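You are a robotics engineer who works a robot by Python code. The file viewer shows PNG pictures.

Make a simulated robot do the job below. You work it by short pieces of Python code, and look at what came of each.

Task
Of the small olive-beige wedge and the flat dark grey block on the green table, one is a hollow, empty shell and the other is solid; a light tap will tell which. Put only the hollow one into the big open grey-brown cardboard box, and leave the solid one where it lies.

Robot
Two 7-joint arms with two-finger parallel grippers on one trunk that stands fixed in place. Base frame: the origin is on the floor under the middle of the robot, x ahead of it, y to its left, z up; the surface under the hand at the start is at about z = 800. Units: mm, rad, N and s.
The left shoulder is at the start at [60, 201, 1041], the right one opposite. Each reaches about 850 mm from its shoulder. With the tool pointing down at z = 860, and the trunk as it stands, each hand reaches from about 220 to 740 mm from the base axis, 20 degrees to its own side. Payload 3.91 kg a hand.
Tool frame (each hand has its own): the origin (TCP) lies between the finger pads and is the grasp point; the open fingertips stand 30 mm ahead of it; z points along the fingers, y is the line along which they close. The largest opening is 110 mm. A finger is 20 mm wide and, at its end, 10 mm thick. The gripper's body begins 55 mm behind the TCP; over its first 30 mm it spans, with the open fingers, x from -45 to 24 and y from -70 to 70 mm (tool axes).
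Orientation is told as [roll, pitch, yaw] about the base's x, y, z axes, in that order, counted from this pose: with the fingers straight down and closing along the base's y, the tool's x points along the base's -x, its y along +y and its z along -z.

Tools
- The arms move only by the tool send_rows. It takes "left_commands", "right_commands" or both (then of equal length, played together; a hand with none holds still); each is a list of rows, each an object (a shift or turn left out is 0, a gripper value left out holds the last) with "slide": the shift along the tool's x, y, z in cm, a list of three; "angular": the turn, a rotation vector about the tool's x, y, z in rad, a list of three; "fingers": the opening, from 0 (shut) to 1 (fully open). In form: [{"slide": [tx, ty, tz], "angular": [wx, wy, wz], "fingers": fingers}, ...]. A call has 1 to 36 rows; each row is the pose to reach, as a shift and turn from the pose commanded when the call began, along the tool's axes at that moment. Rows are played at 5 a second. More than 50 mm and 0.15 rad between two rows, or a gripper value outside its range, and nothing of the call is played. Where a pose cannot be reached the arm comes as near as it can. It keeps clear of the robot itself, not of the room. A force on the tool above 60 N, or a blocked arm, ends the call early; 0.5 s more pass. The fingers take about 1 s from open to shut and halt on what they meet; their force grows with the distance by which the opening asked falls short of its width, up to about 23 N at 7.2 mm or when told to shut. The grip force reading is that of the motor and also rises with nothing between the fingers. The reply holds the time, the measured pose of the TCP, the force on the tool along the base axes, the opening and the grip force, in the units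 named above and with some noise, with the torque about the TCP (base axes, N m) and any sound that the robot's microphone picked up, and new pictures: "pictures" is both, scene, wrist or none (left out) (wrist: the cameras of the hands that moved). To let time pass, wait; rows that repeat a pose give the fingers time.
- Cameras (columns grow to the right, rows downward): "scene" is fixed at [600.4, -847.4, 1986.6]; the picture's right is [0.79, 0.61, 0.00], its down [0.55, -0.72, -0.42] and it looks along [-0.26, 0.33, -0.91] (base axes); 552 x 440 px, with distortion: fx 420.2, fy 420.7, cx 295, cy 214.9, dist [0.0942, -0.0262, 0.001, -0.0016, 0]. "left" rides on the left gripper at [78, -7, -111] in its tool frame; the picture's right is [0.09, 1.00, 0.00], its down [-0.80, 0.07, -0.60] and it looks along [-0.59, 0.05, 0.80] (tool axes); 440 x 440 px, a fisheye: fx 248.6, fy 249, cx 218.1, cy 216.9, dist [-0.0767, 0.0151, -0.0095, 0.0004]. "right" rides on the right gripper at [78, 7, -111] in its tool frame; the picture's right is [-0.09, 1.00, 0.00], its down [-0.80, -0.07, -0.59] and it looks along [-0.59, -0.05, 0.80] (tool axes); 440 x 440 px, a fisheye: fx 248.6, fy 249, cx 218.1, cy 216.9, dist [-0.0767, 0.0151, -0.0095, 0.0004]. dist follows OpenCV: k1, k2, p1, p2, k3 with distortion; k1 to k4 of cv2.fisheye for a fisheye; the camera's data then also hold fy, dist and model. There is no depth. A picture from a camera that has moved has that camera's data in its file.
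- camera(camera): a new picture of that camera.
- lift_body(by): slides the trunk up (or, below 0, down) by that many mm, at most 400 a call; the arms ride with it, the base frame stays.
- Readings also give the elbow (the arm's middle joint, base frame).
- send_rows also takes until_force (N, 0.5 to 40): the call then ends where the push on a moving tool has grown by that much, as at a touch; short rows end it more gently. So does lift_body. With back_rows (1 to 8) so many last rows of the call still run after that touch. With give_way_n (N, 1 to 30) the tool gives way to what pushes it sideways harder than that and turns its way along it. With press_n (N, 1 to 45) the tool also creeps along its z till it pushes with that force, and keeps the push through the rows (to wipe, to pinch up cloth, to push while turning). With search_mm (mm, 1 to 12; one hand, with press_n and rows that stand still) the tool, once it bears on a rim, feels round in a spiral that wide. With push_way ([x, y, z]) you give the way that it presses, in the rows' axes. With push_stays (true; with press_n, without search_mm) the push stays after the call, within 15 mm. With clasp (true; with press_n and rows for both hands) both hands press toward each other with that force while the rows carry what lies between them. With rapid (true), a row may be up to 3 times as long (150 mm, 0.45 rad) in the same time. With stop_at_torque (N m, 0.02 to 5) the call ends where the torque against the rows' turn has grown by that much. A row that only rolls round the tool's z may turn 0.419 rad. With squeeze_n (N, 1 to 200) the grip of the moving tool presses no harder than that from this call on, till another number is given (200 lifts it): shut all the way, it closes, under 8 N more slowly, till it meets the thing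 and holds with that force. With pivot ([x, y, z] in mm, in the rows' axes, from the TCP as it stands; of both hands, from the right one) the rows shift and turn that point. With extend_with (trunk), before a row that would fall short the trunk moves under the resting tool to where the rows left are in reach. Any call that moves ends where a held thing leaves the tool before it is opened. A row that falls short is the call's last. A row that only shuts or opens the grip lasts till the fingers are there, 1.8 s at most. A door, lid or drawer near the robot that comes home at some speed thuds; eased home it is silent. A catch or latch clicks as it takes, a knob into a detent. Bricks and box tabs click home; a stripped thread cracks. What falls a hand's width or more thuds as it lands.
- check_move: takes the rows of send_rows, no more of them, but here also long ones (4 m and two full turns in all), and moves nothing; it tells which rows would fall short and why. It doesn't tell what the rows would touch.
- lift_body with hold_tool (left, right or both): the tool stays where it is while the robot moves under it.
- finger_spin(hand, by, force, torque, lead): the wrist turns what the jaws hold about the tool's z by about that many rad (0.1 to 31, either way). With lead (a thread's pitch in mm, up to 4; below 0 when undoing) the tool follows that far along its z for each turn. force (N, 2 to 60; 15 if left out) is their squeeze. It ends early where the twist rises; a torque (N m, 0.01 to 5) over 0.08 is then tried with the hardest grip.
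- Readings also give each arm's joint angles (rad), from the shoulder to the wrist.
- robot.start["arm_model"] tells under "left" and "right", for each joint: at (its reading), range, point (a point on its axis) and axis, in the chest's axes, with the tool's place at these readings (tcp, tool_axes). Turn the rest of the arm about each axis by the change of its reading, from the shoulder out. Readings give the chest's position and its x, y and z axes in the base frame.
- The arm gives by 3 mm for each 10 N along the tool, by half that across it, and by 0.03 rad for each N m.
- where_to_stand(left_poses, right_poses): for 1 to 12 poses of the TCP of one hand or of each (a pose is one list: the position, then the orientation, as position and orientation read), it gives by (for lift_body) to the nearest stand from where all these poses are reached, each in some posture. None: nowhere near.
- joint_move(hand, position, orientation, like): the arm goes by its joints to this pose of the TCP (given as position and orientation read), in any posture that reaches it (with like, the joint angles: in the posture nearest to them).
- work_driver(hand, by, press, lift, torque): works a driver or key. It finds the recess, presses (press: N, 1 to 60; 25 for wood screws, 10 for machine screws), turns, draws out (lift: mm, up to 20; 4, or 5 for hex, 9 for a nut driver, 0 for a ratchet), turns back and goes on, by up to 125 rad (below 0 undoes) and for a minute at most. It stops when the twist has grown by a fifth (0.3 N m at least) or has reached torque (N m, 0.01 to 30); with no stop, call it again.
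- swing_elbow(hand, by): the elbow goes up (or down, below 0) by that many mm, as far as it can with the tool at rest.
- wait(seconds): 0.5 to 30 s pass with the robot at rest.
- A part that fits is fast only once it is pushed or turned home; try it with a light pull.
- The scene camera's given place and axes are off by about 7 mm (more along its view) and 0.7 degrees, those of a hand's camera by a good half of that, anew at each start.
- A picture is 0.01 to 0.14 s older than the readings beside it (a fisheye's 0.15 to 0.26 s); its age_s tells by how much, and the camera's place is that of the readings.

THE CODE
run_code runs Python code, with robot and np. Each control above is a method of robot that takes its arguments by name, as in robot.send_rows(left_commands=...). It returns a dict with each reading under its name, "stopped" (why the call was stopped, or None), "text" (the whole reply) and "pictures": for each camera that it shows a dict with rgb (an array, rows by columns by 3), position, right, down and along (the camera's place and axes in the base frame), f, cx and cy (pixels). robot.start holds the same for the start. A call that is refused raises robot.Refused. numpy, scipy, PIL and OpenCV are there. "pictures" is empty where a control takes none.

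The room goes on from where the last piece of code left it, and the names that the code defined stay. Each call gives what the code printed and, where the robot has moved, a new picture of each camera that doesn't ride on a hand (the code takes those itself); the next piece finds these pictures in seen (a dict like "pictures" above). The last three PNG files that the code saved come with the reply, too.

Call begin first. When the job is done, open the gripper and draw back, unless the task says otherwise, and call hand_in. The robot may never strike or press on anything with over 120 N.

Request:
begin()

```text
The code runs in /workdir/runs/start0.
time_s: 0.0
left_position: [376.0, -36.8, 1276.0]
left_orientation: [0.0, 0.001, -0.001]
left_wrist_force: [0.2, 0.6, -0.2]
left_wrist_torque: [0.03, 0.03, 0.0]
left_opening: 110.0
left_grip_force: 0.0
left_joint angles: [-0.956, 0.565, -0.178, 0.86, -0.161, 1.97, 0.75]
left_elbow: [165.2, 159.8, 1360.2]
right_position: [248.7, -370.7, 1285.3]
right_orientation: [0.0, 0.001, 0.002]
right_wrist_force: [0.1, 0.4, -0.6]
right_wrist_torque: [0.01, 0.02, 0.01]
right_opening: 110.2
right_grip_force: 0.1
right_joint angles: [0.754, -0.298, 0.429, 1.312, -0.225, 1.976, -0.436]
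right_elbow: [-12.0, -248.7, 1367.9]
trunk travel left (down, up): [-485.0, 105.0]
chest position: [1.7, -1.5, 1040.8]
chest axes: [[1.0, 0.0, -0.001], [0.0, 1.0, 0.0008], [0.001, -0.0008, 1.0]]
at 0 s; pictures: scene
```

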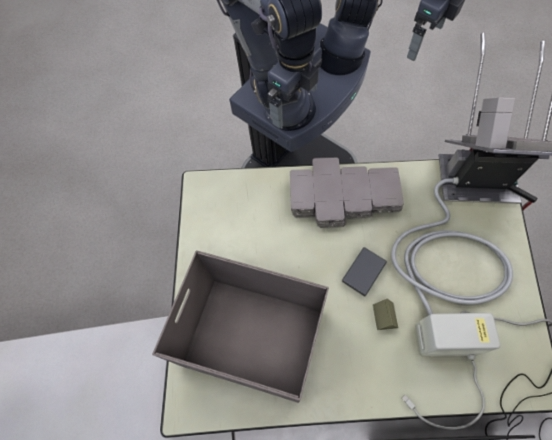

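```python
from PIL import Image
import cv2
print(robot.start.keys())
for k,v in robot.start.items():
    if k not in('pictures','text'): print(k,v)
sc=robot.start['pictures']['scene']
print({k:v for k,v in sc.items() if k!='rgb'})
Image.fromarray(sc['rgb']).resize((1104*3//2,880*3//2),Image.LANCZOS).save('sc.png')
for c in ('left','right'):
    r=robot.camera(camera=c)
    p=r['pictures'][c]
    print({k:v for k,v in p.items() if k!='rgb'})
    Image.fromarray(p['rgb']).resize((880,880),Image.LANCZOS).save(c+'.png')
```

```text
dict_keys(['stopped', 'text', 'time_s', 'left_position', 'left_orientation', 'left_wrist_force', 'left_wrist_torque', 'left_opening', 'left_grip_force', 'left_joint angles', 'left_elbow', 'right_position', 'right_orientation', 'right_wrist_force', 'right_wrist_torque', 'right_opening', 'right_grip_force', 'right_joint angles', 'right_elbow', 'trunk travel left (down, up)', 'chest position', 'chest axes', 'pictures', 'arm_model'])
stopped None
time_s 0.0
left_position [376.0, -36.8, 1276.0]
left_orientation [0.0, 0.001, -0.001]
left_wrist_force [0.2, 0.6, -0.2]
left_wrist_torque [0.03, 0.03, 0.0]
left_opening 110.0
left_grip_force 0.0
left_joint angles [-0.956, 0.565, -0.178, 0.86, -0.161, 1.97, 0.75]
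left_elbow [165.2, 159.8, 1360.2]
right_position [248.7, -370.7, 1285.3]
right_orientation [0.0, 0.001, 0.002]
right_wrist_force [0.1, 0.4, -0.6]
right_wrist_torque [0.01, 0.02, 0.01]
right_opening 110.2
right_grip_force 0.1
right_joint angles [0.754, -0.298, 0.429, 1.312, -0.225, 1.976, -0.436]
right_elbow [-12.0, -248.7, 1367.9]
trunk travel left (down, up) [-485.0, 105.0]
chest position [1.7, -1.5, 1040.8]
chest axes [[1.0, 0.0, -0.001], [0.0, 1.0, 0.0008], [0.001, -0.0008, 1.0]]
arm_model {'left': {'at': [-0.95731, 0.56531, -0.17837, 0.86062, -0.1604, 1.971, 0.74997], 'range': [[-2.25147, 2.25147], [-1.46608, 2.05949], [-2.56563, 2.56563], [0.03491, 2.6529], [-2.86234, 2.86234], [-2.00713, 2.00713], [-3.00197, 3.00197]], 'point': [[59.2, 147.0, -151.0], [59.0, 202.3, 0.1], [90.2, 190.0, 95.8], [163.0, 161.3, 319.1], [230.2, 98.7, 358.1], [373.1, -34.4, 441.0], [373.2, -34.5, 371.0]], 'axis': [[-0.0009, 0.3437, 0.9391], [0.8178, 0.5407, -0.1971], [-0.3075, 0.1211, -0.9438], [0.7185, 0.6799, -0.1469], [-0.6736, 0.6274, -0.3908], [0.6816, 0.7317, 0.0], [-0.001, 0.0009, 1.0]], 'slides': [False, False, False, False, False, False, False], 'tcp': [373.3, -34.6, 236.0], 'tool_axes': [[-1.0, 0.0, -0.001], [0.0, 1.0, -0.0009], [0.001, -0.0009, -1.0]]}, 'right': {'at': [0.75346, -0.29845, 0.42987, 1.31161, -0.22585, 1.97624, -0.43633], 'range': [[-2.25147, 2.25147], [-1.46608, 2.05949], [-2.56563, 2.56563], [0.03491, 2.6529], [-2.86234, 2.86234], [-2.00713, 2.00713], [-3.00197, 3.00197]], 'point': [[59.1, -145.5, -150.8], [59.0, -200.5, 0.4], [37.2, -214.5, 98.5], [-13.8, -247.2, 327.2], [69.4, -285.9, 366.7], [246.0, -368.1, 450.5], [246.1, -368.2, 380.5]], 'axis': [[0.0009, 0.3421, -0.9397], [0.684, 0.6853, 0.2502], [-0.2154, -0.138, 0.9668], [0.3312, 0.921, 0.2052], [0.8328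, -0.3876, 0.3953], [0.4221, 0.9065, -0.0005], [0.0007, -0.0009, -1.0]], 'slides': [False, False, False, False, False, False, False], 'tcp': [246.2, -368.3, 245.5], 'tool_axes': [[-1.0, -0.0005, -0.0007], [-0.0005, 1.0, -0.0009], [0.0007, -0.0009, -1.0]]}}
{'position': array([ 600.4, -847.4, 1986.6]), 'right': array([0.7941, 0.6078, 0.    ]), 'down': array([ 0.5513, -0.7202, -0.4212]), 'along': array([-0.256 ,  0.3345, -0.907 ]), 'f': 420.2, 'cx': 295.0, 'cy': 214.9, 'fy': 420.7, 'dist': array([ 0.0942, -0.0262,  0.001 , -0.0016,  0.    ]), 'model': 'radial', 'age_s': 0.114}
{'position': array([ 298.3,  -42.4, 1387.1]), 'right': array([-0.0895,  0.996 ,  0.0013]), 'down': array([0.8009, 0.0712, 0.5945]), 'along': array([ 0.592 ,  0.0541, -0.8041]), 'f': 248.6, 'cx': 218.1, 'cy': 216.9, 'fy': 249.0, 'dist': array([-0.0767,  0.0151, -0.0095,  0.0004]), 'model': 'fisheye', 'age_s': 0.187}
{'position': array([ 170. , -364.5, 1396.6]), 'right': array([0.0877, 0.9962, 0.002 ]), 'down': array([ 0.8022, -0.0718,  0.5927]), 'along': array([ 0.5905, -0.0504, -0.8055]), 'f': 248.6, 'cx': 218.1, 'cy': 216.9, 'fy': 249.0, 'dist': array([-0.0767,  0.0151, -0.0095,  0.0004]), 'model': 'fisheye', 'age_s': 0.171}
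at 0 s; pictures: sc.png, left.png, right.png
```

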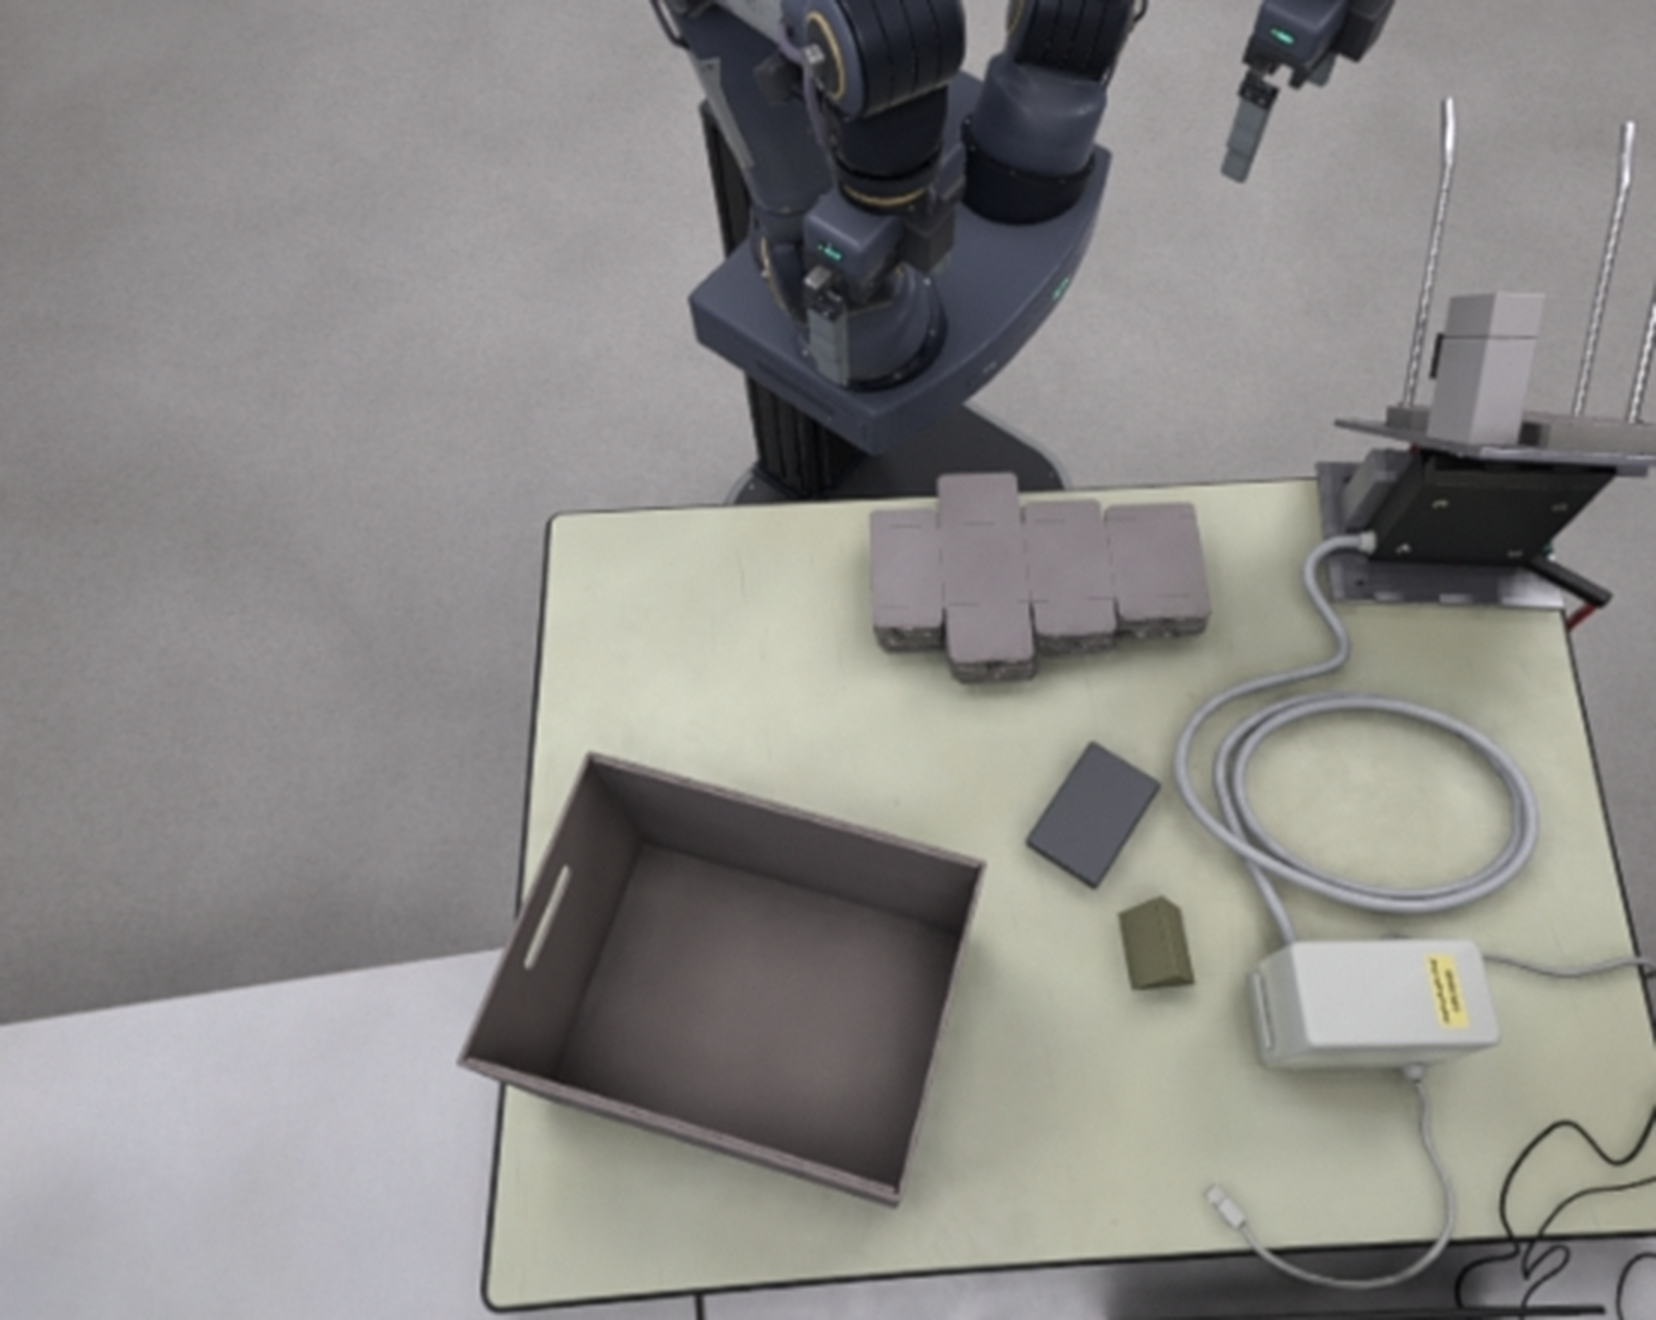

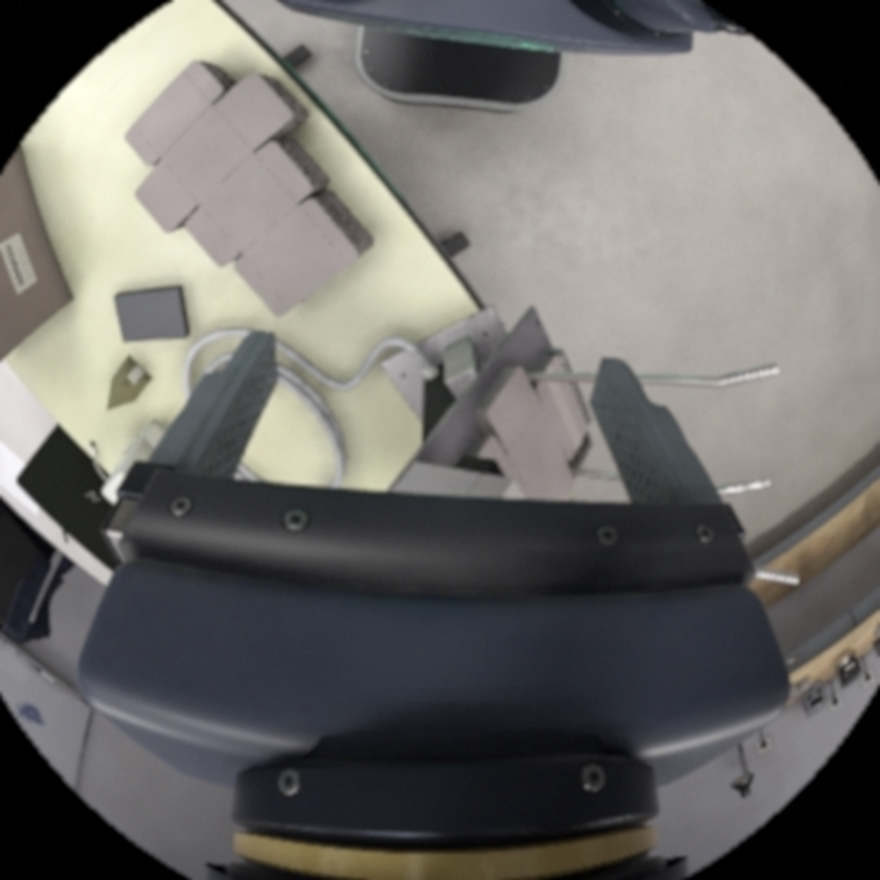

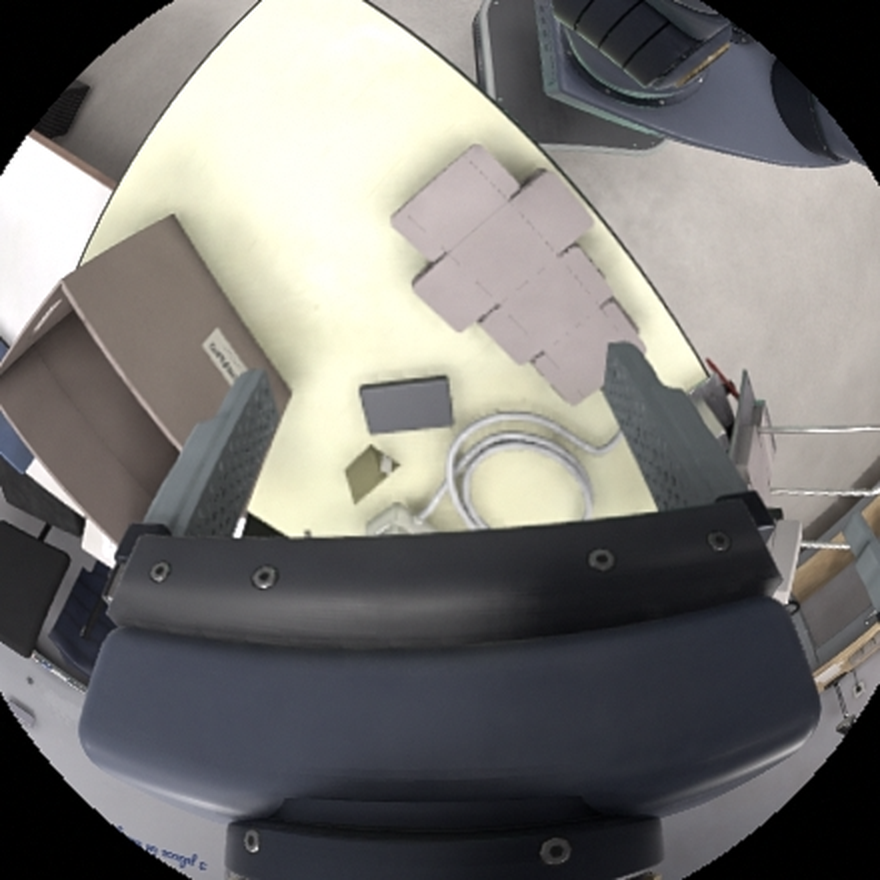

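```python
from scipy.spatial.transform import Rotation as Rot
R0=np.diag([-1.,1,-1])
def Rof(o): return Rot.from_euler('xyz',o).as_matrix()@R0
def oof(R): return Rot.from_matrix(R@R0.T).as_euler('xyz')
def K(p): return np.array([[p['f'],0,p['cx']],[0,p['fy'],p['cy']],[0,0,1.]])
def ray(p,u,v):
    pt=np.array([[[u,v]]],float)
    if p['model']=='fisheye':
        xd=(u-p['cx'])/p['f']; yd=(v-p['cy'])/p['fy']; td=np.hypot(xd,yd); k=p['dist']; t=td
        for i in range(30):
            f=t*(1+k[0]*t**2+k[1]*t**4+k[2]*t**6+k[3]*t**8)-td
            df=1+3*k[0]*t**2+5*k[1]*t**4+7*k[2]*t**6+9*k[3]*t**8
            t-=f/df
        s=np.sin(t)/max(td,1e-9); c=np.array([xd*s,yd*s,np.cos(t)])
    else:
        n=cv2.undistortPoints(pt,K(p),np.array(p['dist']))[0,0]; c=np.array([n[0],n[1],1.])
    d=c[0]*p['right']+c[1]*p['down']+c[2]*p['along']
    return np.array(p['position'],float),d/np.linalg.norm(d)
def onz(p,u,v,z):
    o,d=ray(p,u,v); return o+d*(z-o[2])/d[2]
def tri(*obs):
    A=np.zeros((3,3));b=np.zeros(3);rs=[]
    for p,u,v in obs:
        o,d=ray(p,u,v);M=np.eye(3)-np.outer(d,d);A+=M;b+=M@o;rs.append((o,M))
    x=np.linalg.solve(A,b)
    return x.round(1),[round(float(np.linalg.norm(M@(x-o))),1) for o,M in rs]
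def proj(p,X):
    X=np.atleast_2d(np.array(X,float))-p['position']
    C=np.stack([X@p['right'],X@p['down'],X@p['along']],1)
    if p['model']=='fisheye':
        r=np.hypot(C[:,0],C[:,1]);t=np.arctan2(r,C[:,2]);k=p['dist']
        td=t*(1+k[0]*t**2+k[1]*t**4+k[2]*t**6+k[3]*t**8)
        s=td/np.maximum(r,1e-9)
        return np.stack([p['cx']+p['f']*C[:,0]*s,p['cy']+p['fy']*C[:,1]*s],1)
    return cv2.projectPoints(C,np.zeros(3),np.zeros(3),K(p),np.array(p['dist']))[0][:,0]
def crop(p,u0,v0,u1,v1,s,name,grid=True):
    from PIL import ImageDraw
    im=Image.fromarray(p['rgb']).crop((u0,v0,u1,v1)).resize(((u1-u0)*s,(v1-v0)*s),Image.BICUBIC)
    if grid:
        d=ImageDraw.Draw(im)
        for u in range((u0//10+1)*10,u1,10):
            d.line([((u-u0+.5)*s,0),((u-u0+.5)*s,8)],fill=(255,0,0)); d.text(((u-u0+.5)*s-8,10),str(u),fill=(255,0,0))
        for v in range((v0//10+1)*10,v1,10):
            d.line([(0,(v-v0+.5)*s),(8,(v-v0+.5)*s)],fill=(255,0,0)); d.text((10,(v-v0+.5)*s-5),str(v),fill=(255,0,0))
    im.save(name)
L0=robot.camera(camera='left')['pictures']['left']; Rr0=robot.camera(camera='right')['pictures']['right']; S0=sc
crop(S0,330,235,420,345,9,'a.png'); crop(Rr0,160,175,240,265,10,'b.png'); crop(L0,40,130,110,215,10,'c.png')
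for n,(u,v) in dict(blk=(364.5,271),wedge=(385,314)).items(): print(n,onz(S0,u,v,810))
for uv in [(197,251),(328,288),(299,401),(153,353)]: print([onz(S0,*uv,z).round() for z in (800,950,1000)])
for uv in [(184,172),(162,435),(439,160)]: print(onz(S0,*uv,800))
```

```text
blk [ 536.97454145 -433.1177771   810.        ]
wedge [ 648.81888475 -501.49346296  810.        ]
[array([ 106., -681.,  800.]), array([ 168., -702.,  950.]), array([ 189., -709., 1000.])]
[array([ 481., -536.,  800.]), array([ 496., -575.,  950.]), array([ 501., -588., 1000.])]
[array([ 591., -818.,  800.]), array([ 592., -821.,  950.]), array([ 592., -823., 1000.])]
[array([ 212., -959.,  800.]), array([ 261., -945.,  950.]), array([ 277., -940., 1000.])]
[-113.25332735 -506.66629155  800.        ]
[  367.60089496 -1076.7455293    800.        ]
[519.9264091   34.75563919 800.        ]
at 0 s; pictures: a.png, b.png, c.png
```

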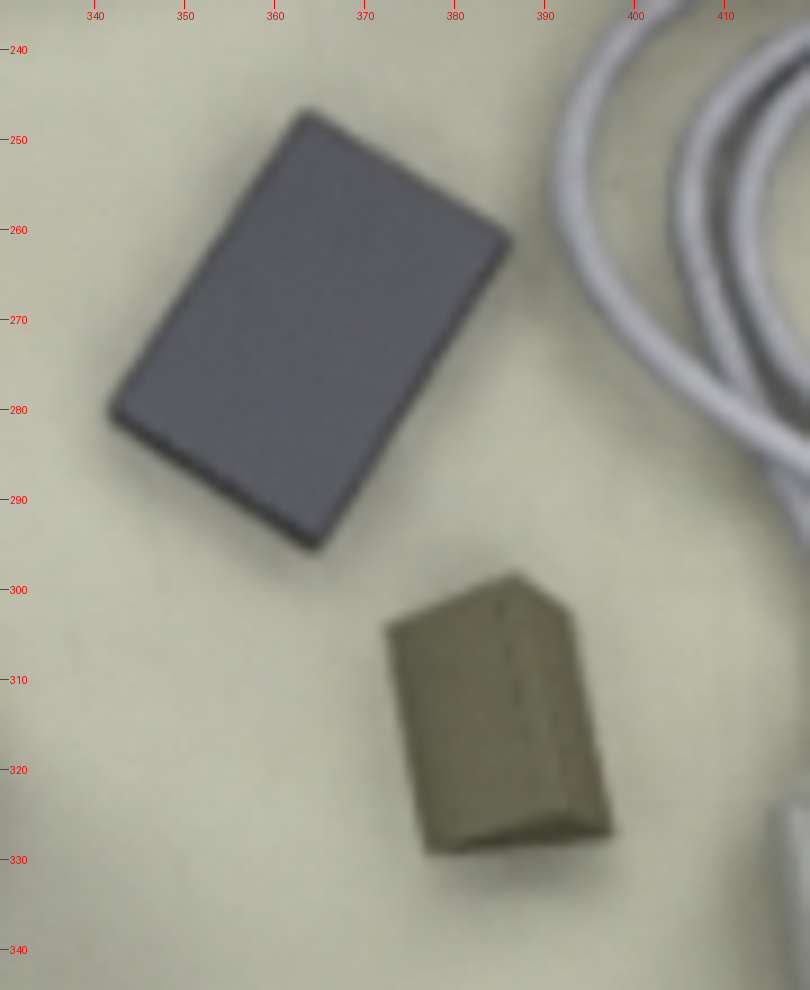

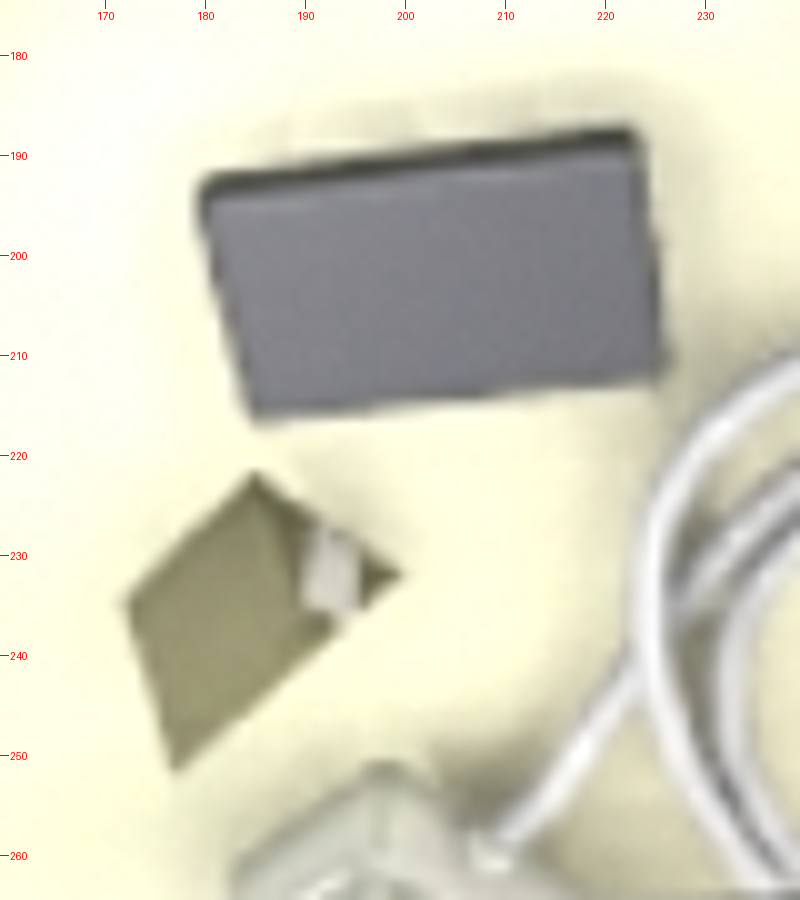

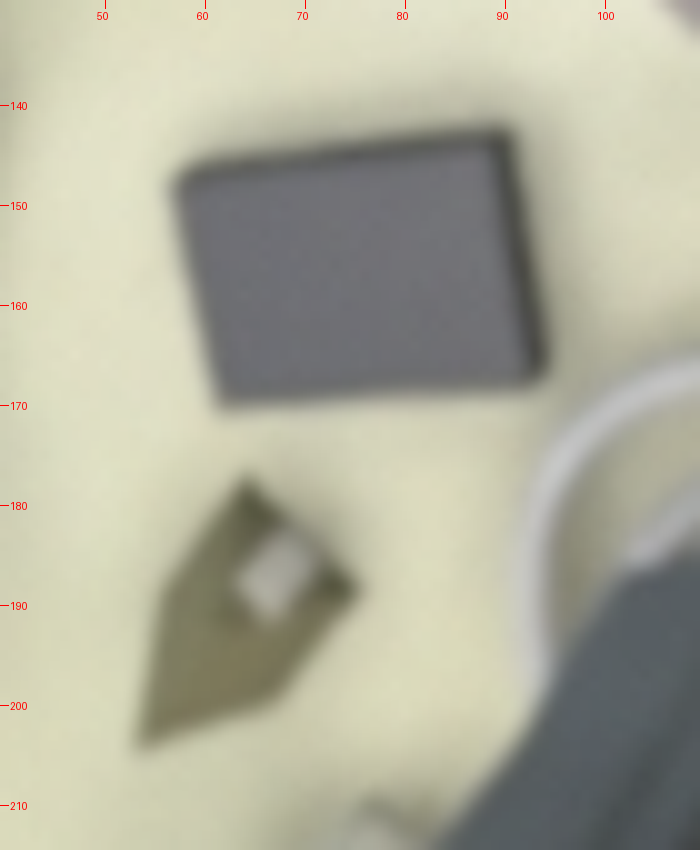

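```python
print('block top')
print(tri((S0,363.5,246.7),(Rr0,223.3,189.5),(L0,88.5,144.5)))
print(tri((S0,386,260.5),(Rr0,226,212.5),(L0,92.5,168.3)))
print(tri((S0,364,294),(Rr0,184.7,216.7),(L0,61.5,170.3)))
print(tri((S0,342,279),(Rr0,179.5,194.5),(L0,56.8,148.5)))
print('wedge base')
print(tri((S0,372.3,304),(Rr0,185,221.5),(L0,64.3,177)))
print(tri((S0,393,302.5),(Rr0,200,232),(L0,76,188.5)))
print(tri((S0,377,329.6),(Rr0,171.5,234.7),(L0,56,188.5)))
print(tri((S0,397.8,327.3),(L0,67,200)))
print('ridge')
print(tri((S0,386.8,298),(Rr0,190,240),(L0,62,193)))
print(tri((S0,391,324.5),(Rr0,177,252),(L0,53,204.7)))
print('box')
print(tri((S0,197,251),(Rr0,32,141)))
print(tri((S0,153,353),(Rr0,0,186)))
print(tri((S0,213,280),(Rr0,87,107)))
```

```text
block top
(array([ 501.5, -375.1,  820.8]), [7.2, 3.8, 7.9])
(array([ 575.2, -372.1,  821.9]), [5.9, 5.2, 7.0])
(array([ 580.4, -491.7,  820.1]), [7.6, 5.3, 8.8])
(array([ 507.2, -494.5,  819.6]), [7.5, 4.5, 9.2])
wedge base
(array([ 612.2, -497.4,  803.4]), [5.8, 5.3, 8.1])
(array([ 654.7, -458.1,  804. ]), [5.0, 4.9, 6.4])
(array([ 658.9, -548.7,  802.5]), [4.7, 6.8, 7.4])
(array([ 699.8, -505.6,  801.7]), [4.8, 4.8])
ridge
(array([ 634.3, -478.1,  862.4]), [6.3, 7.8, 9.4])
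(array([ 679.1, -528.9,  862.6]), [6.1, 5.0, 7.7])
box
(array([ 215.6, -714.7, 1053. ]), [4.3, 4.3])
(array([ 291.7, -935. , 1025. ]), [6.5, 6.5])
(array([ 210.6, -716.3,  807.3]), [5.2, 5.2])
at 0 s; pictures: none, as the robot has not moved
```

```python
state={}
def upd(r):
    for k,v in r.items():
        if k not in ('pictures','text'): state[k]=v
    return r
upd(robot.start)
def pose(h='right'): return np.array(state[h+'_position'],float),Rof(state[h+'_orientation'])
def mkrows(targets,h='right',step=25.,astep=0.08,fingers=None,start=None):
    p0,Rs=start if start is not None else pose(h)
    rows=[];pc,Rc=p0,Rs
    for (pt,Rt) in targets:
        pt=np.array(pt,float); Rt=Rc if Rt is None else Rt
        rv=Rot.from_matrix(Rc.T@Rt).as_rotvec()
        n=max(1,int(np.ceil(max(np.linalg.norm(pt-pc)/step,np.linalg.norm(rv)/astep))))
        for i in range(1,n+1):
            p=pc+(pt-pc)*i/n; R=Rc@Rot.from_rotvec(rv*i/n).as_matrix()
            row={'slide':(Rs.T@(p-p0)/10).tolist(),'angular':Rot.from_matrix(Rs.T@R).as_rotvec().tolist()}
            if fingers is not None: row['fingers']=fingers
            rows.append(row)
        pc,Rc=pt,Rt
    return rows
def go(targets,h='right',step=25.,astep=0.08,fingers=None,hold=0,show=True,**kw):
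    rows=mkrows(targets,h,step,astep,fingers); rows+= [rows[-1]]*hold
    r=upd(robot.send_rows(**{h+'_commands':rows},**kw))
    if show: brief(r,h)
    return r
def brief(r,h='right'):
    print('\n'.join(l for l in r['text'].split('\n') if not l.startswith(('left_' if h=='right' else 'right_','chest axes'))))
def chk(targets,h='right'):
    r=robot.check_move(**{h+'_commands':mkrows(targets,h,45,0.14)}); print(r['text']); return r
def snap(name='r.png',c='right',s=2):
    p=robot.camera(camera=c)['pictures'][c]
    Image.fromarray(p['rgb']).resize((p['rgb'].shape[1]*s,p['rgb'].shape[0]*s),Image.LANCZOS).save(name); return p
def Rl(yaw,lean,leandir=None):
    # yaw in deg; tool z leans by lean deg toward base direction leandir (deg)
    if leandir is None: leandir=yaw
    a=np.radians(leandir); ax=np.array([np.sin(a),-np.cos(a),0])
    return Rot.from_rotvec(ax*np.radians(lean)).as_matrix()@Rof([0,0,np.radians(yaw)])
print(Rl(0,20)[:,2])
for uv in [(431,314),(492,313),(500,346),(436,349)]: print([onz(S0,*uv,z).round() for z in (860,900)])
for uv in [(419,325),(422,355)]: print(onz(S0,*uv,800).round())
T=[([450,-400,1200],Rl(-10,0)),([545,-430,1020],Rl(-20,0))]
chk(T)
```

```text
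[ 0.34202014  0.         -0.93969262]
[array([ 741., -442.,  860.]), array([ 736., -457.,  900.])]
[array([ 864., -343.,  860.]), array([ 854., -361.,  900.])]
[array([ 915., -406.,  860.]), array([ 904., -422.,  900.])]
[array([ 794., -512.,  860.]), array([ 787., -523.,  900.])]
[ 738. -467.  800.]
[ 783. -530.  800.]
every row is in reach
at 0 s; pictures: scene
```

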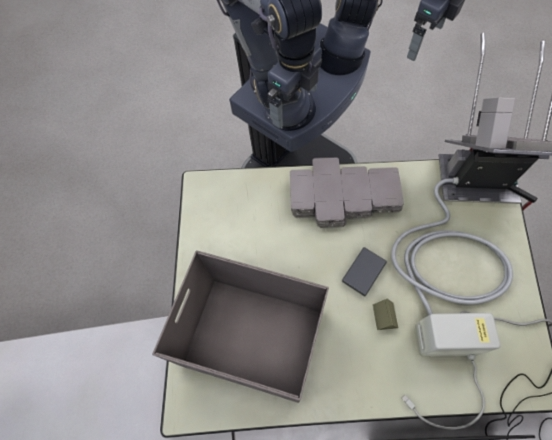

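```python
r=go(T,hold=1)
P1=snap()
```

```text
time_s: 4.8
right_position: [543.6, -427.8, 1019.7]
right_orientation: [-0.003, -0.002, -0.35]
right_wrist_force: [0.2, -0.3, 0.5]
right_wrist_torque: [0.01, 0.0, 0.0]
right_opening: 110.2
right_grip_force: 0.0
right_joint angles: [0.583, 0.654, 0.55, 1.047, -0.679, 1.48, 0.264]
right_elbow: [233.8, -399.5, 1255.9]
right joints allow a turn about the tool's z of: [2.967, -3.316]
trunk travel left (down, up): [-485.0, 105.0]
chest position: [2.2, -0.4, 1041.2]
at 5 s; pictures: scene, r.png
```

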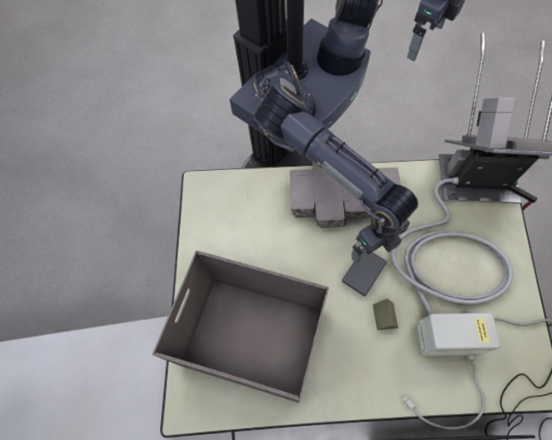

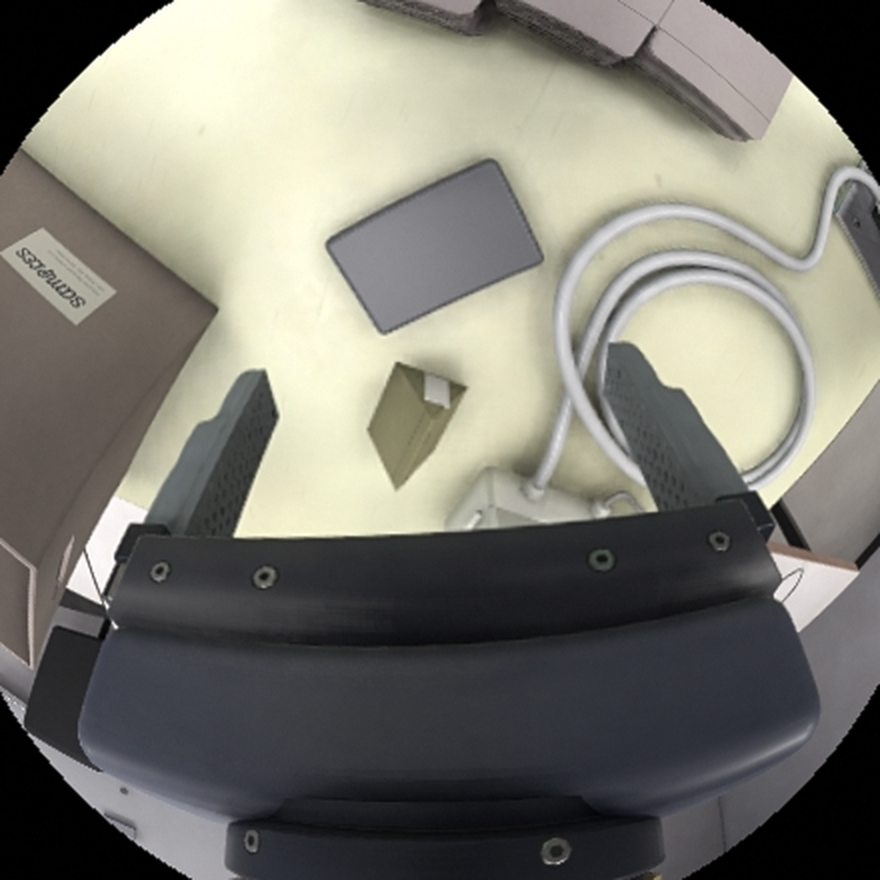

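```python
crop(P1,155,70,280,250,6,'a.png')
r=go([([610,-465,950],Rl(-25,0))],hold=1)
P2=snap()
```

```text
time_s: 7.1
right_position: [611.2, -466.4, 950.1]
right_orientation: [0.005, 0.004, -0.436]
right_wrist_force: [0.4, 0.7, 0.4]
right_wrist_torque: [0.0, -0.01, -0.01]
right_opening: 110.2
right_grip_force: 0.1
right_joint angles: [0.501, 0.979, 0.473, 0.604, -0.723, 1.527, 0.199]
right_elbow: [307.5, -392.7, 1168.4]
right joints allow a turn about the tool's z of: [2.967, -3.142]
trunk travel left (down, up): [-485.0, 105.0]
chest position: [2.5, -0.5, 1041.2]
at 7 s; pictures: scene, a.png, r.png
```

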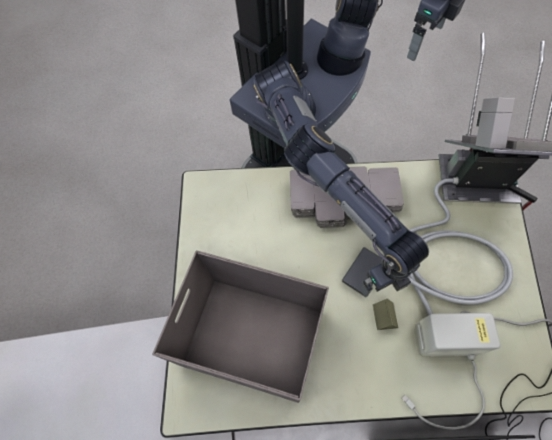

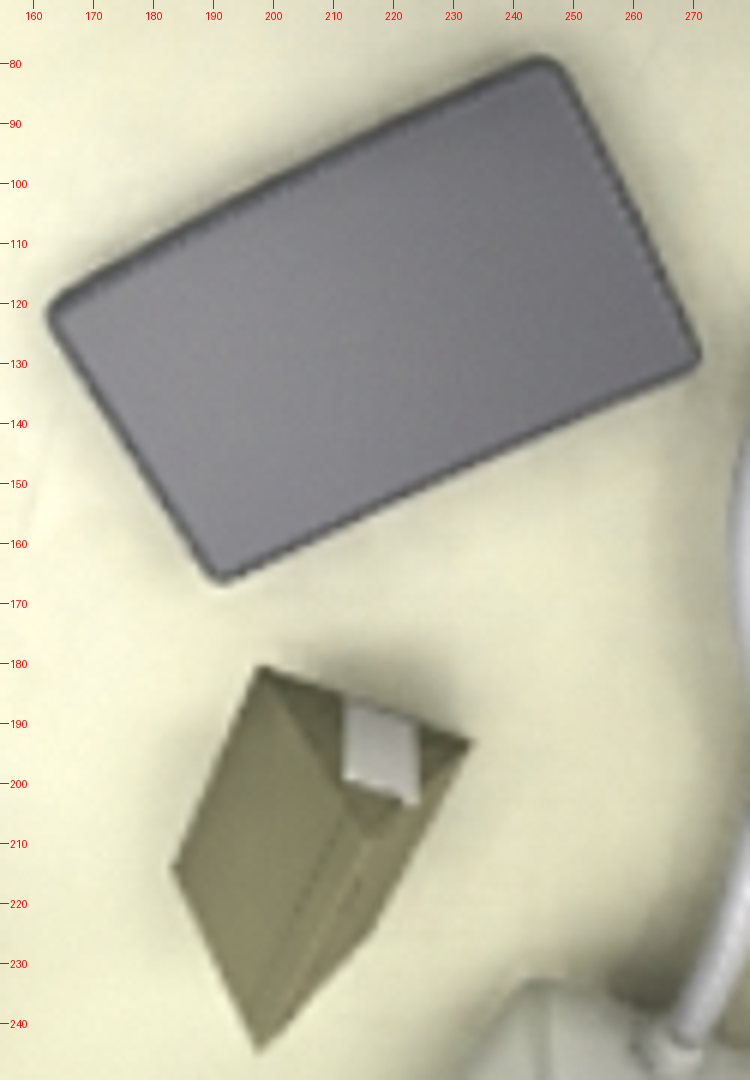

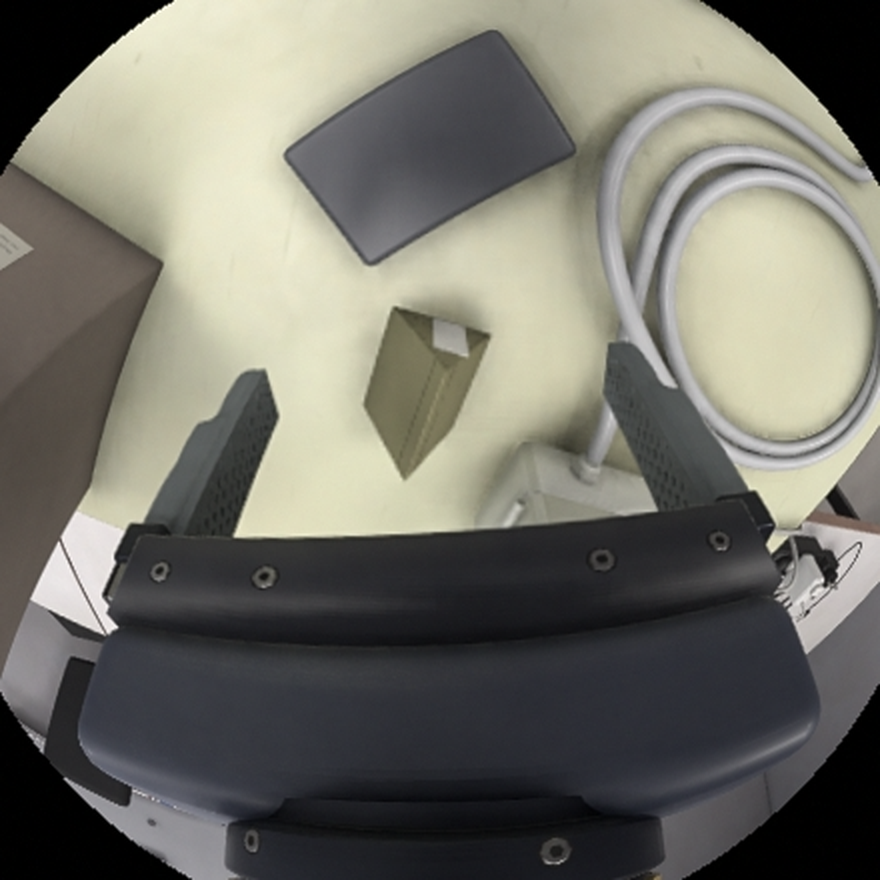

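```python
crop(P2,170,140,260,250,9,'a.png'); crop(P2,135,5,300,140,6,'b.png')
```

```text
at 7 s; pictures: a.png, b.png
```

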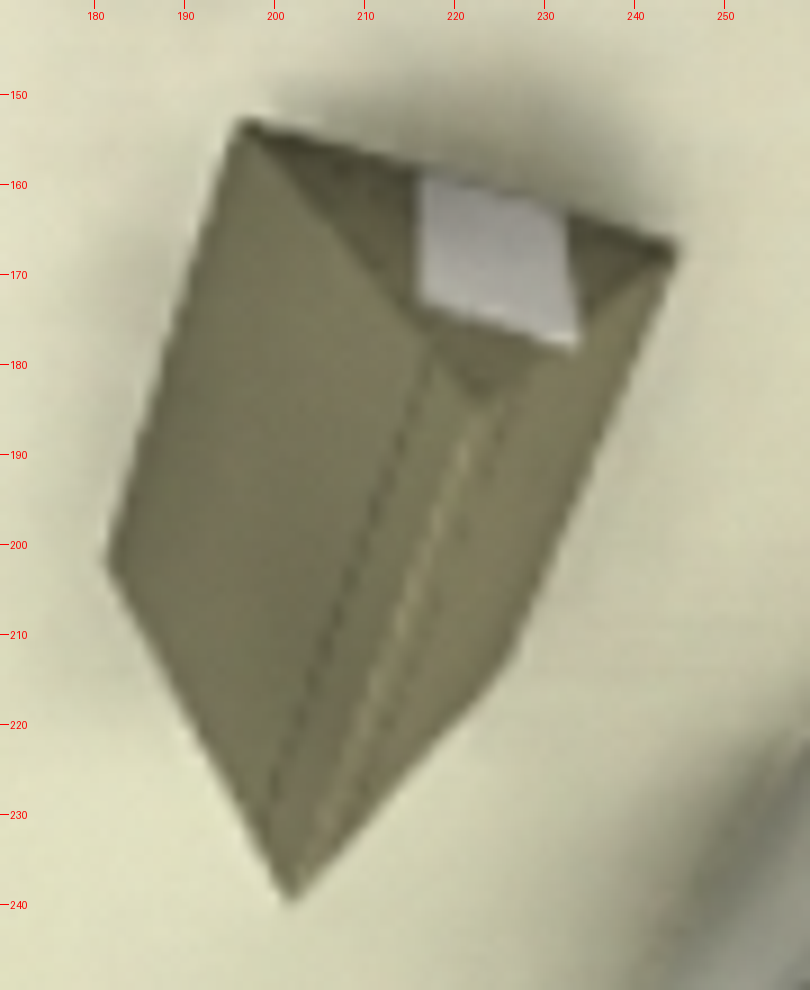

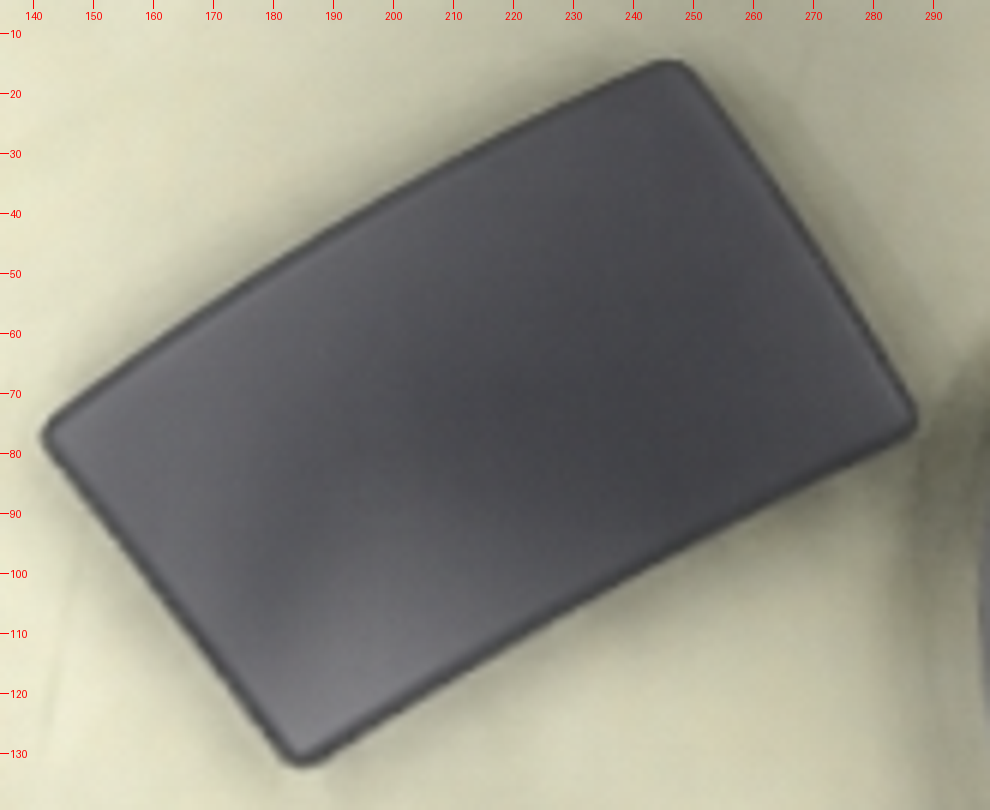

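```python
W={'A':[(Rr0,185,221.5),(P1,197.5,180),(P2,196,152.3)],
'B':[(Rr0,200,232),(P1,233.5,193),(P2,245.5,166.5)],
'C':[(Rr0,171.5,234.7),(P1,182.7,214),(P2,181,202)],
'D':[(P1,217,224.5),(P2,226,213)],
'R1':[(P1,215.5,209.5),(P2,223,184.5)],
'R2':[(Rr0,177,252),(P1,197.7,245.3),(P2,201.7,240.3)]}
for k,v in W.items(): print(k,tri(*v),[onz(*o,800 if k[0]!='R' else 858).round(1) for o in v])
B={'a':[(Rr0,223.3,189.5),(P1,246,79.5),(P2,247,12.5)],'b':[(Rr0,226,212.5),(P1,272,130),(P2,289,75)],'c':[(Rr0,184.7,216.7),(P1,191,168),(P2,184,134)],'d':[(Rr0,179.5,194.5),(P1,162,122),(P2,140,77)]}
for k,v in B.items(): print(k,tri(*v),[onz(*o,815).round(1) for o in v])
print('box corner',tri((P1,109,154.5),(P2,81.5,131.5),(Rr0,146,196)))
print('box top corner',tri((P1,17,283),(S0,328,288)))
for lean in (0,5,10,15,20):
    print(lean); chk([([650,-500,930],Rl(-27,lean)),([650,-500,880],None)])
```

```text
A (array([ 622.1, -504.2,  790.9]), [1.6, 1.6, 0.7]) [array([ 615.7, -503.7,  800. ]), array([ 618.6, -499.8,  800. ]), array([ 618.7, -501.5,  800. ])]
B (array([ 666.2, -462.7,  793.1]), [1.8, 1.6, 0.5]) [array([ 660.7, -463.4,  800. ]), array([ 662.7, -459.8,  800. ]), array([ 662.6, -461.6,  800. ])]
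C (array([ 669.4, -557.3,  792.3]), [1.8, 1.9, 0.5]) [array([ 664.4, -556.5,  800. ]), array([ 664.2, -551.6,  800. ]), array([ 665.3, -553.9,  800. ])]
D (array([ 721.2, -517.7,  781. ]), [1.7, 1.7]) [array([ 708.1, -509.5,  800. ]), array([ 708.8, -513.3,  800. ])]
R1 (array([ 641.4, -480.4,  860. ]), [0.6, 0.6]) [array([ 642.8, -480.5,  858. ]), array([ 642.1, -481.4,  858. ])]
R2 (array([ 698.2, -539.4,  847.2]), [1.0, 1.4, 1.6]) [array([ 686.5, -535.4,  858. ]), array([ 690.6, -533. ,  858. ]), array([ 690.5, -535.6,  858. ])]
a (array([ 505.7, -376.6,  817.8]), [2.4, 1.8, 0.9]) [array([ 506.3, -378.9,  815. ]), array([ 507.2, -375. ,  815. ]), array([ 505. , -375.1,  815. ])]
b (array([ 583.5, -373.2,  816.4]), [4.0, 2.8, 1.3]) [array([ 582.8, -376.9,  815. ]), array([ 584.5, -370.4,  815. ]), array([ 584.5, -371.8,  815. ])]
c (array([ 592.6, -498.6,  807.2]), [1.2, 2.1, 1.1]) [array([ 586.9, -498.1,  815. ]), array([ 590.8, -494.5,  815. ]), array([ 590.1, -497. ,  815. ])]
d (array([ 511.7, -499.7,  813.3]), [0.9, 2.1, 1.3]) [array([ 510.6, -500.2,  815. ]), array([ 512.4, -497.2,  815. ]), array([ 511.1, -500.4,  815. ])]
box corner (array([ 514.7, -604.3,  798.6]), [1.3, 0.9, 0.4])
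box top corner (array([ 511.3, -601.1, 1052.9]), [4.7, 4.7])
0
right hand would fall short: row 2, 3, 4 (row 2: joint 4 at its end (1 is at the shoulder); short by 18.0 mm and 0.017 rad; no clear posture reaches the last pose from here; it does with the tool turned by [0.157, -0.506, 0.0] rad about the base axes; with extend_with the robot looks for a place from which the rows are in reach)
5
every row is in reach
10
every row is in reach
15
every row is in reach
20
every row is in reach
at 7 s; pictures: scene
```

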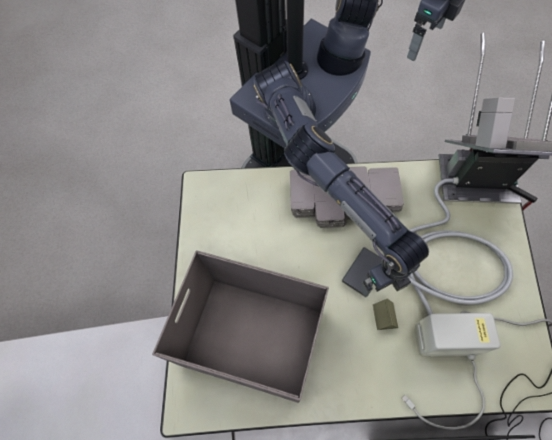

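```python
r=go([([547,-436,950],Rl(-25,0))],fingers=0,hold=3,show=False)
r=go([([547,-436,875],Rl(-25,0))],hold=2)
P3=snap()
```

```text
time_s: 10.2
right_position: [547.4, -435.6, 876.4]
right_orientation: [-0.006, 0.005, -0.436]
right_wrist_force: [1.1, 0.2, 0.3]
right_mean force: [0.38, -0.04, -0.39]
right_wrist_torque: [-0.04, 0.0, 0.01]
right_opening: 0.0
right_grip_force: 16.2
right_joint angles: [0.641, 0.829, 0.457, 1.178, -0.735, 1.173, 0.389]
right_elbow: [262.3, -420.5, 1204.7]
right joints allow a turn about the tool's z of: [3.491, -3.491]
trunk travel left (down, up): [-485.0, 105.0]
chest position: [3.4, -1.6, 1042.0]
at 10 s; pictures: scene, r.png
```

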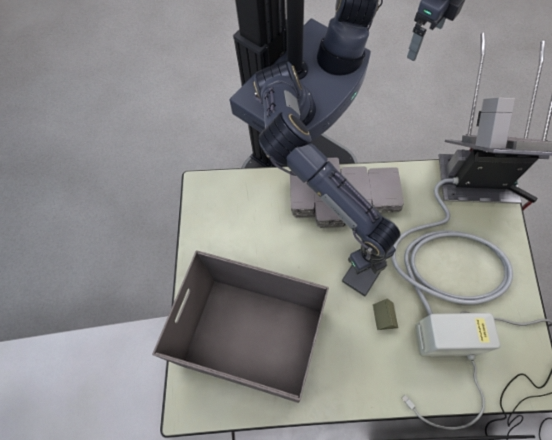

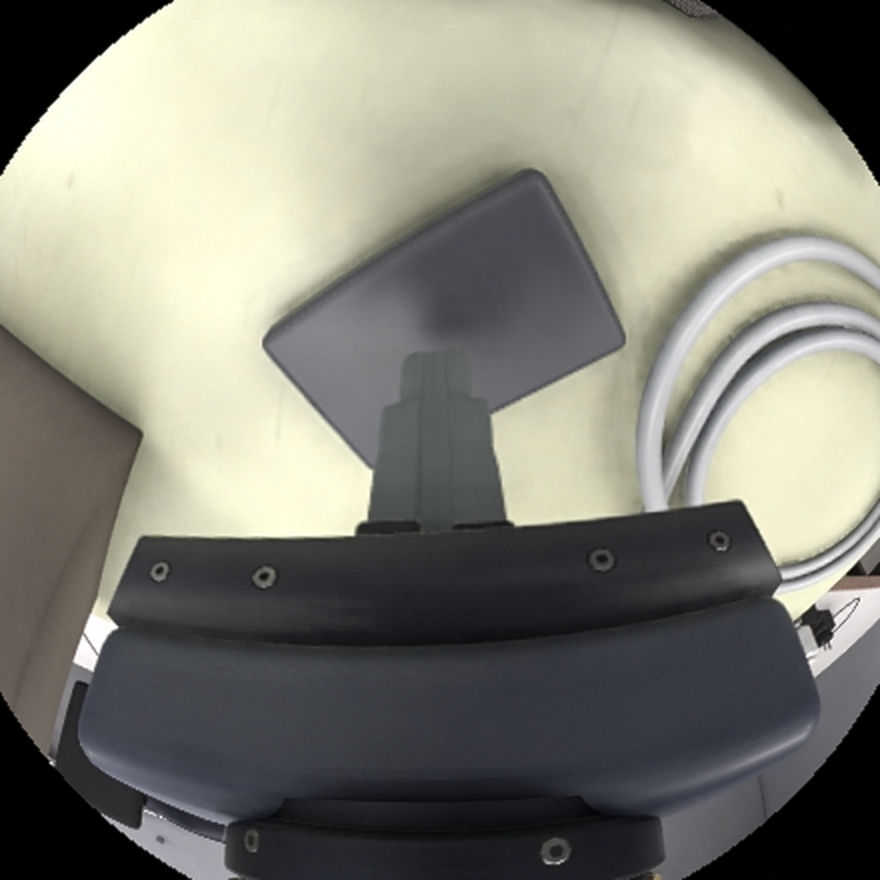

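```python
rows=[{'slide':[0,0,0.5*i]} for i in range(1,10)]+[{'slide':[0,0,3.5]},{'slide':[0,0,2.5]}]
r=upd(robot.send_rows(right_commands=rows,until_force=2.5,back_rows=2)); brief(r); print(r['stopped'],r.keys())
```

```text
time_s: 13.0
right_position: [546.3, -436.1, 868.2]
right_orientation: [-0.007, 0.005, -0.434]
right_wrist_force: [-1.2, -0.1, 0.9]
right_wrist_torque: [0.03, 0.01, 0.01]
right_opening: 0.0
right_grip_force: 16.3
right_joint angles: [0.653, 0.841, 0.471, 1.182, -0.754, 1.166, 0.396]
right_elbow: [258.8, -422.4, 1199.9]
right joints allow a turn about the tool's z of: [3.491, -3.491]
a touch in row 7; it went on from row 10
trunk travel left (down, up): [-484.0, 106.0]
chest position: [1.9, -1.6, 1039.4]
None dict_keys(['stopped', 'text', 'time_s', 'left_position', 'left_orientation', 'left_wrist_force', 'left_wrist_torque', 'left_opening', 'left_grip_force', 'left_joint angles', 'left_elbow', 'right_position', 'right_orientation', 'right_wrist_force', 'right_wrist_torque', 'right_opening', 'right_grip_force', 'right_joint angles', 'right_elbow', "right joints allow a turn about the tool's z of", 'a touch in row 7; it went on from row 10', 'trunk travel left (down, up)', 'chest position', 'chest axes', 'pictures'])
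at 13 s; pictures: scene
```

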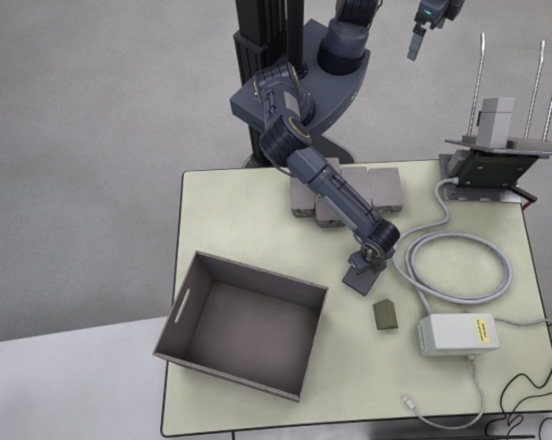

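```python
z0=state['right_position'][2]
d=(z0-845.0)/10
rows=[{'slide':[0,0,d]},{'slide':[0,0,0]},{'slide':[0,0,0]}]
r=upd(robot.send_rows(right_commands=rows)); brief(r); print(r['stopped'])
```

```text
time_s: 14.0
right_position: [547.0, -435.4, 867.6]
right_orientation: [-0.006, 0.006, -0.436]
right_wrist_force: [-0.4, 0.9, 0.4]
right_wrist_torque: [-0.01, 0.02, -0.01]
right_opening: 0.0
right_grip_force: 15.8
right_joint angles: [0.648, 0.84, 0.463, 1.183, -0.747, 1.161, 0.396]
right_elbow: [260.8, -417.8, 1199.5]
right joints allow a turn about the tool's z of: [3.491, -3.491]
trunk travel left (down, up): [-484.0, 106.0]
chest position: [1.9, -1.7, 1039.4]
None
at 14 s; pictures: scene
```

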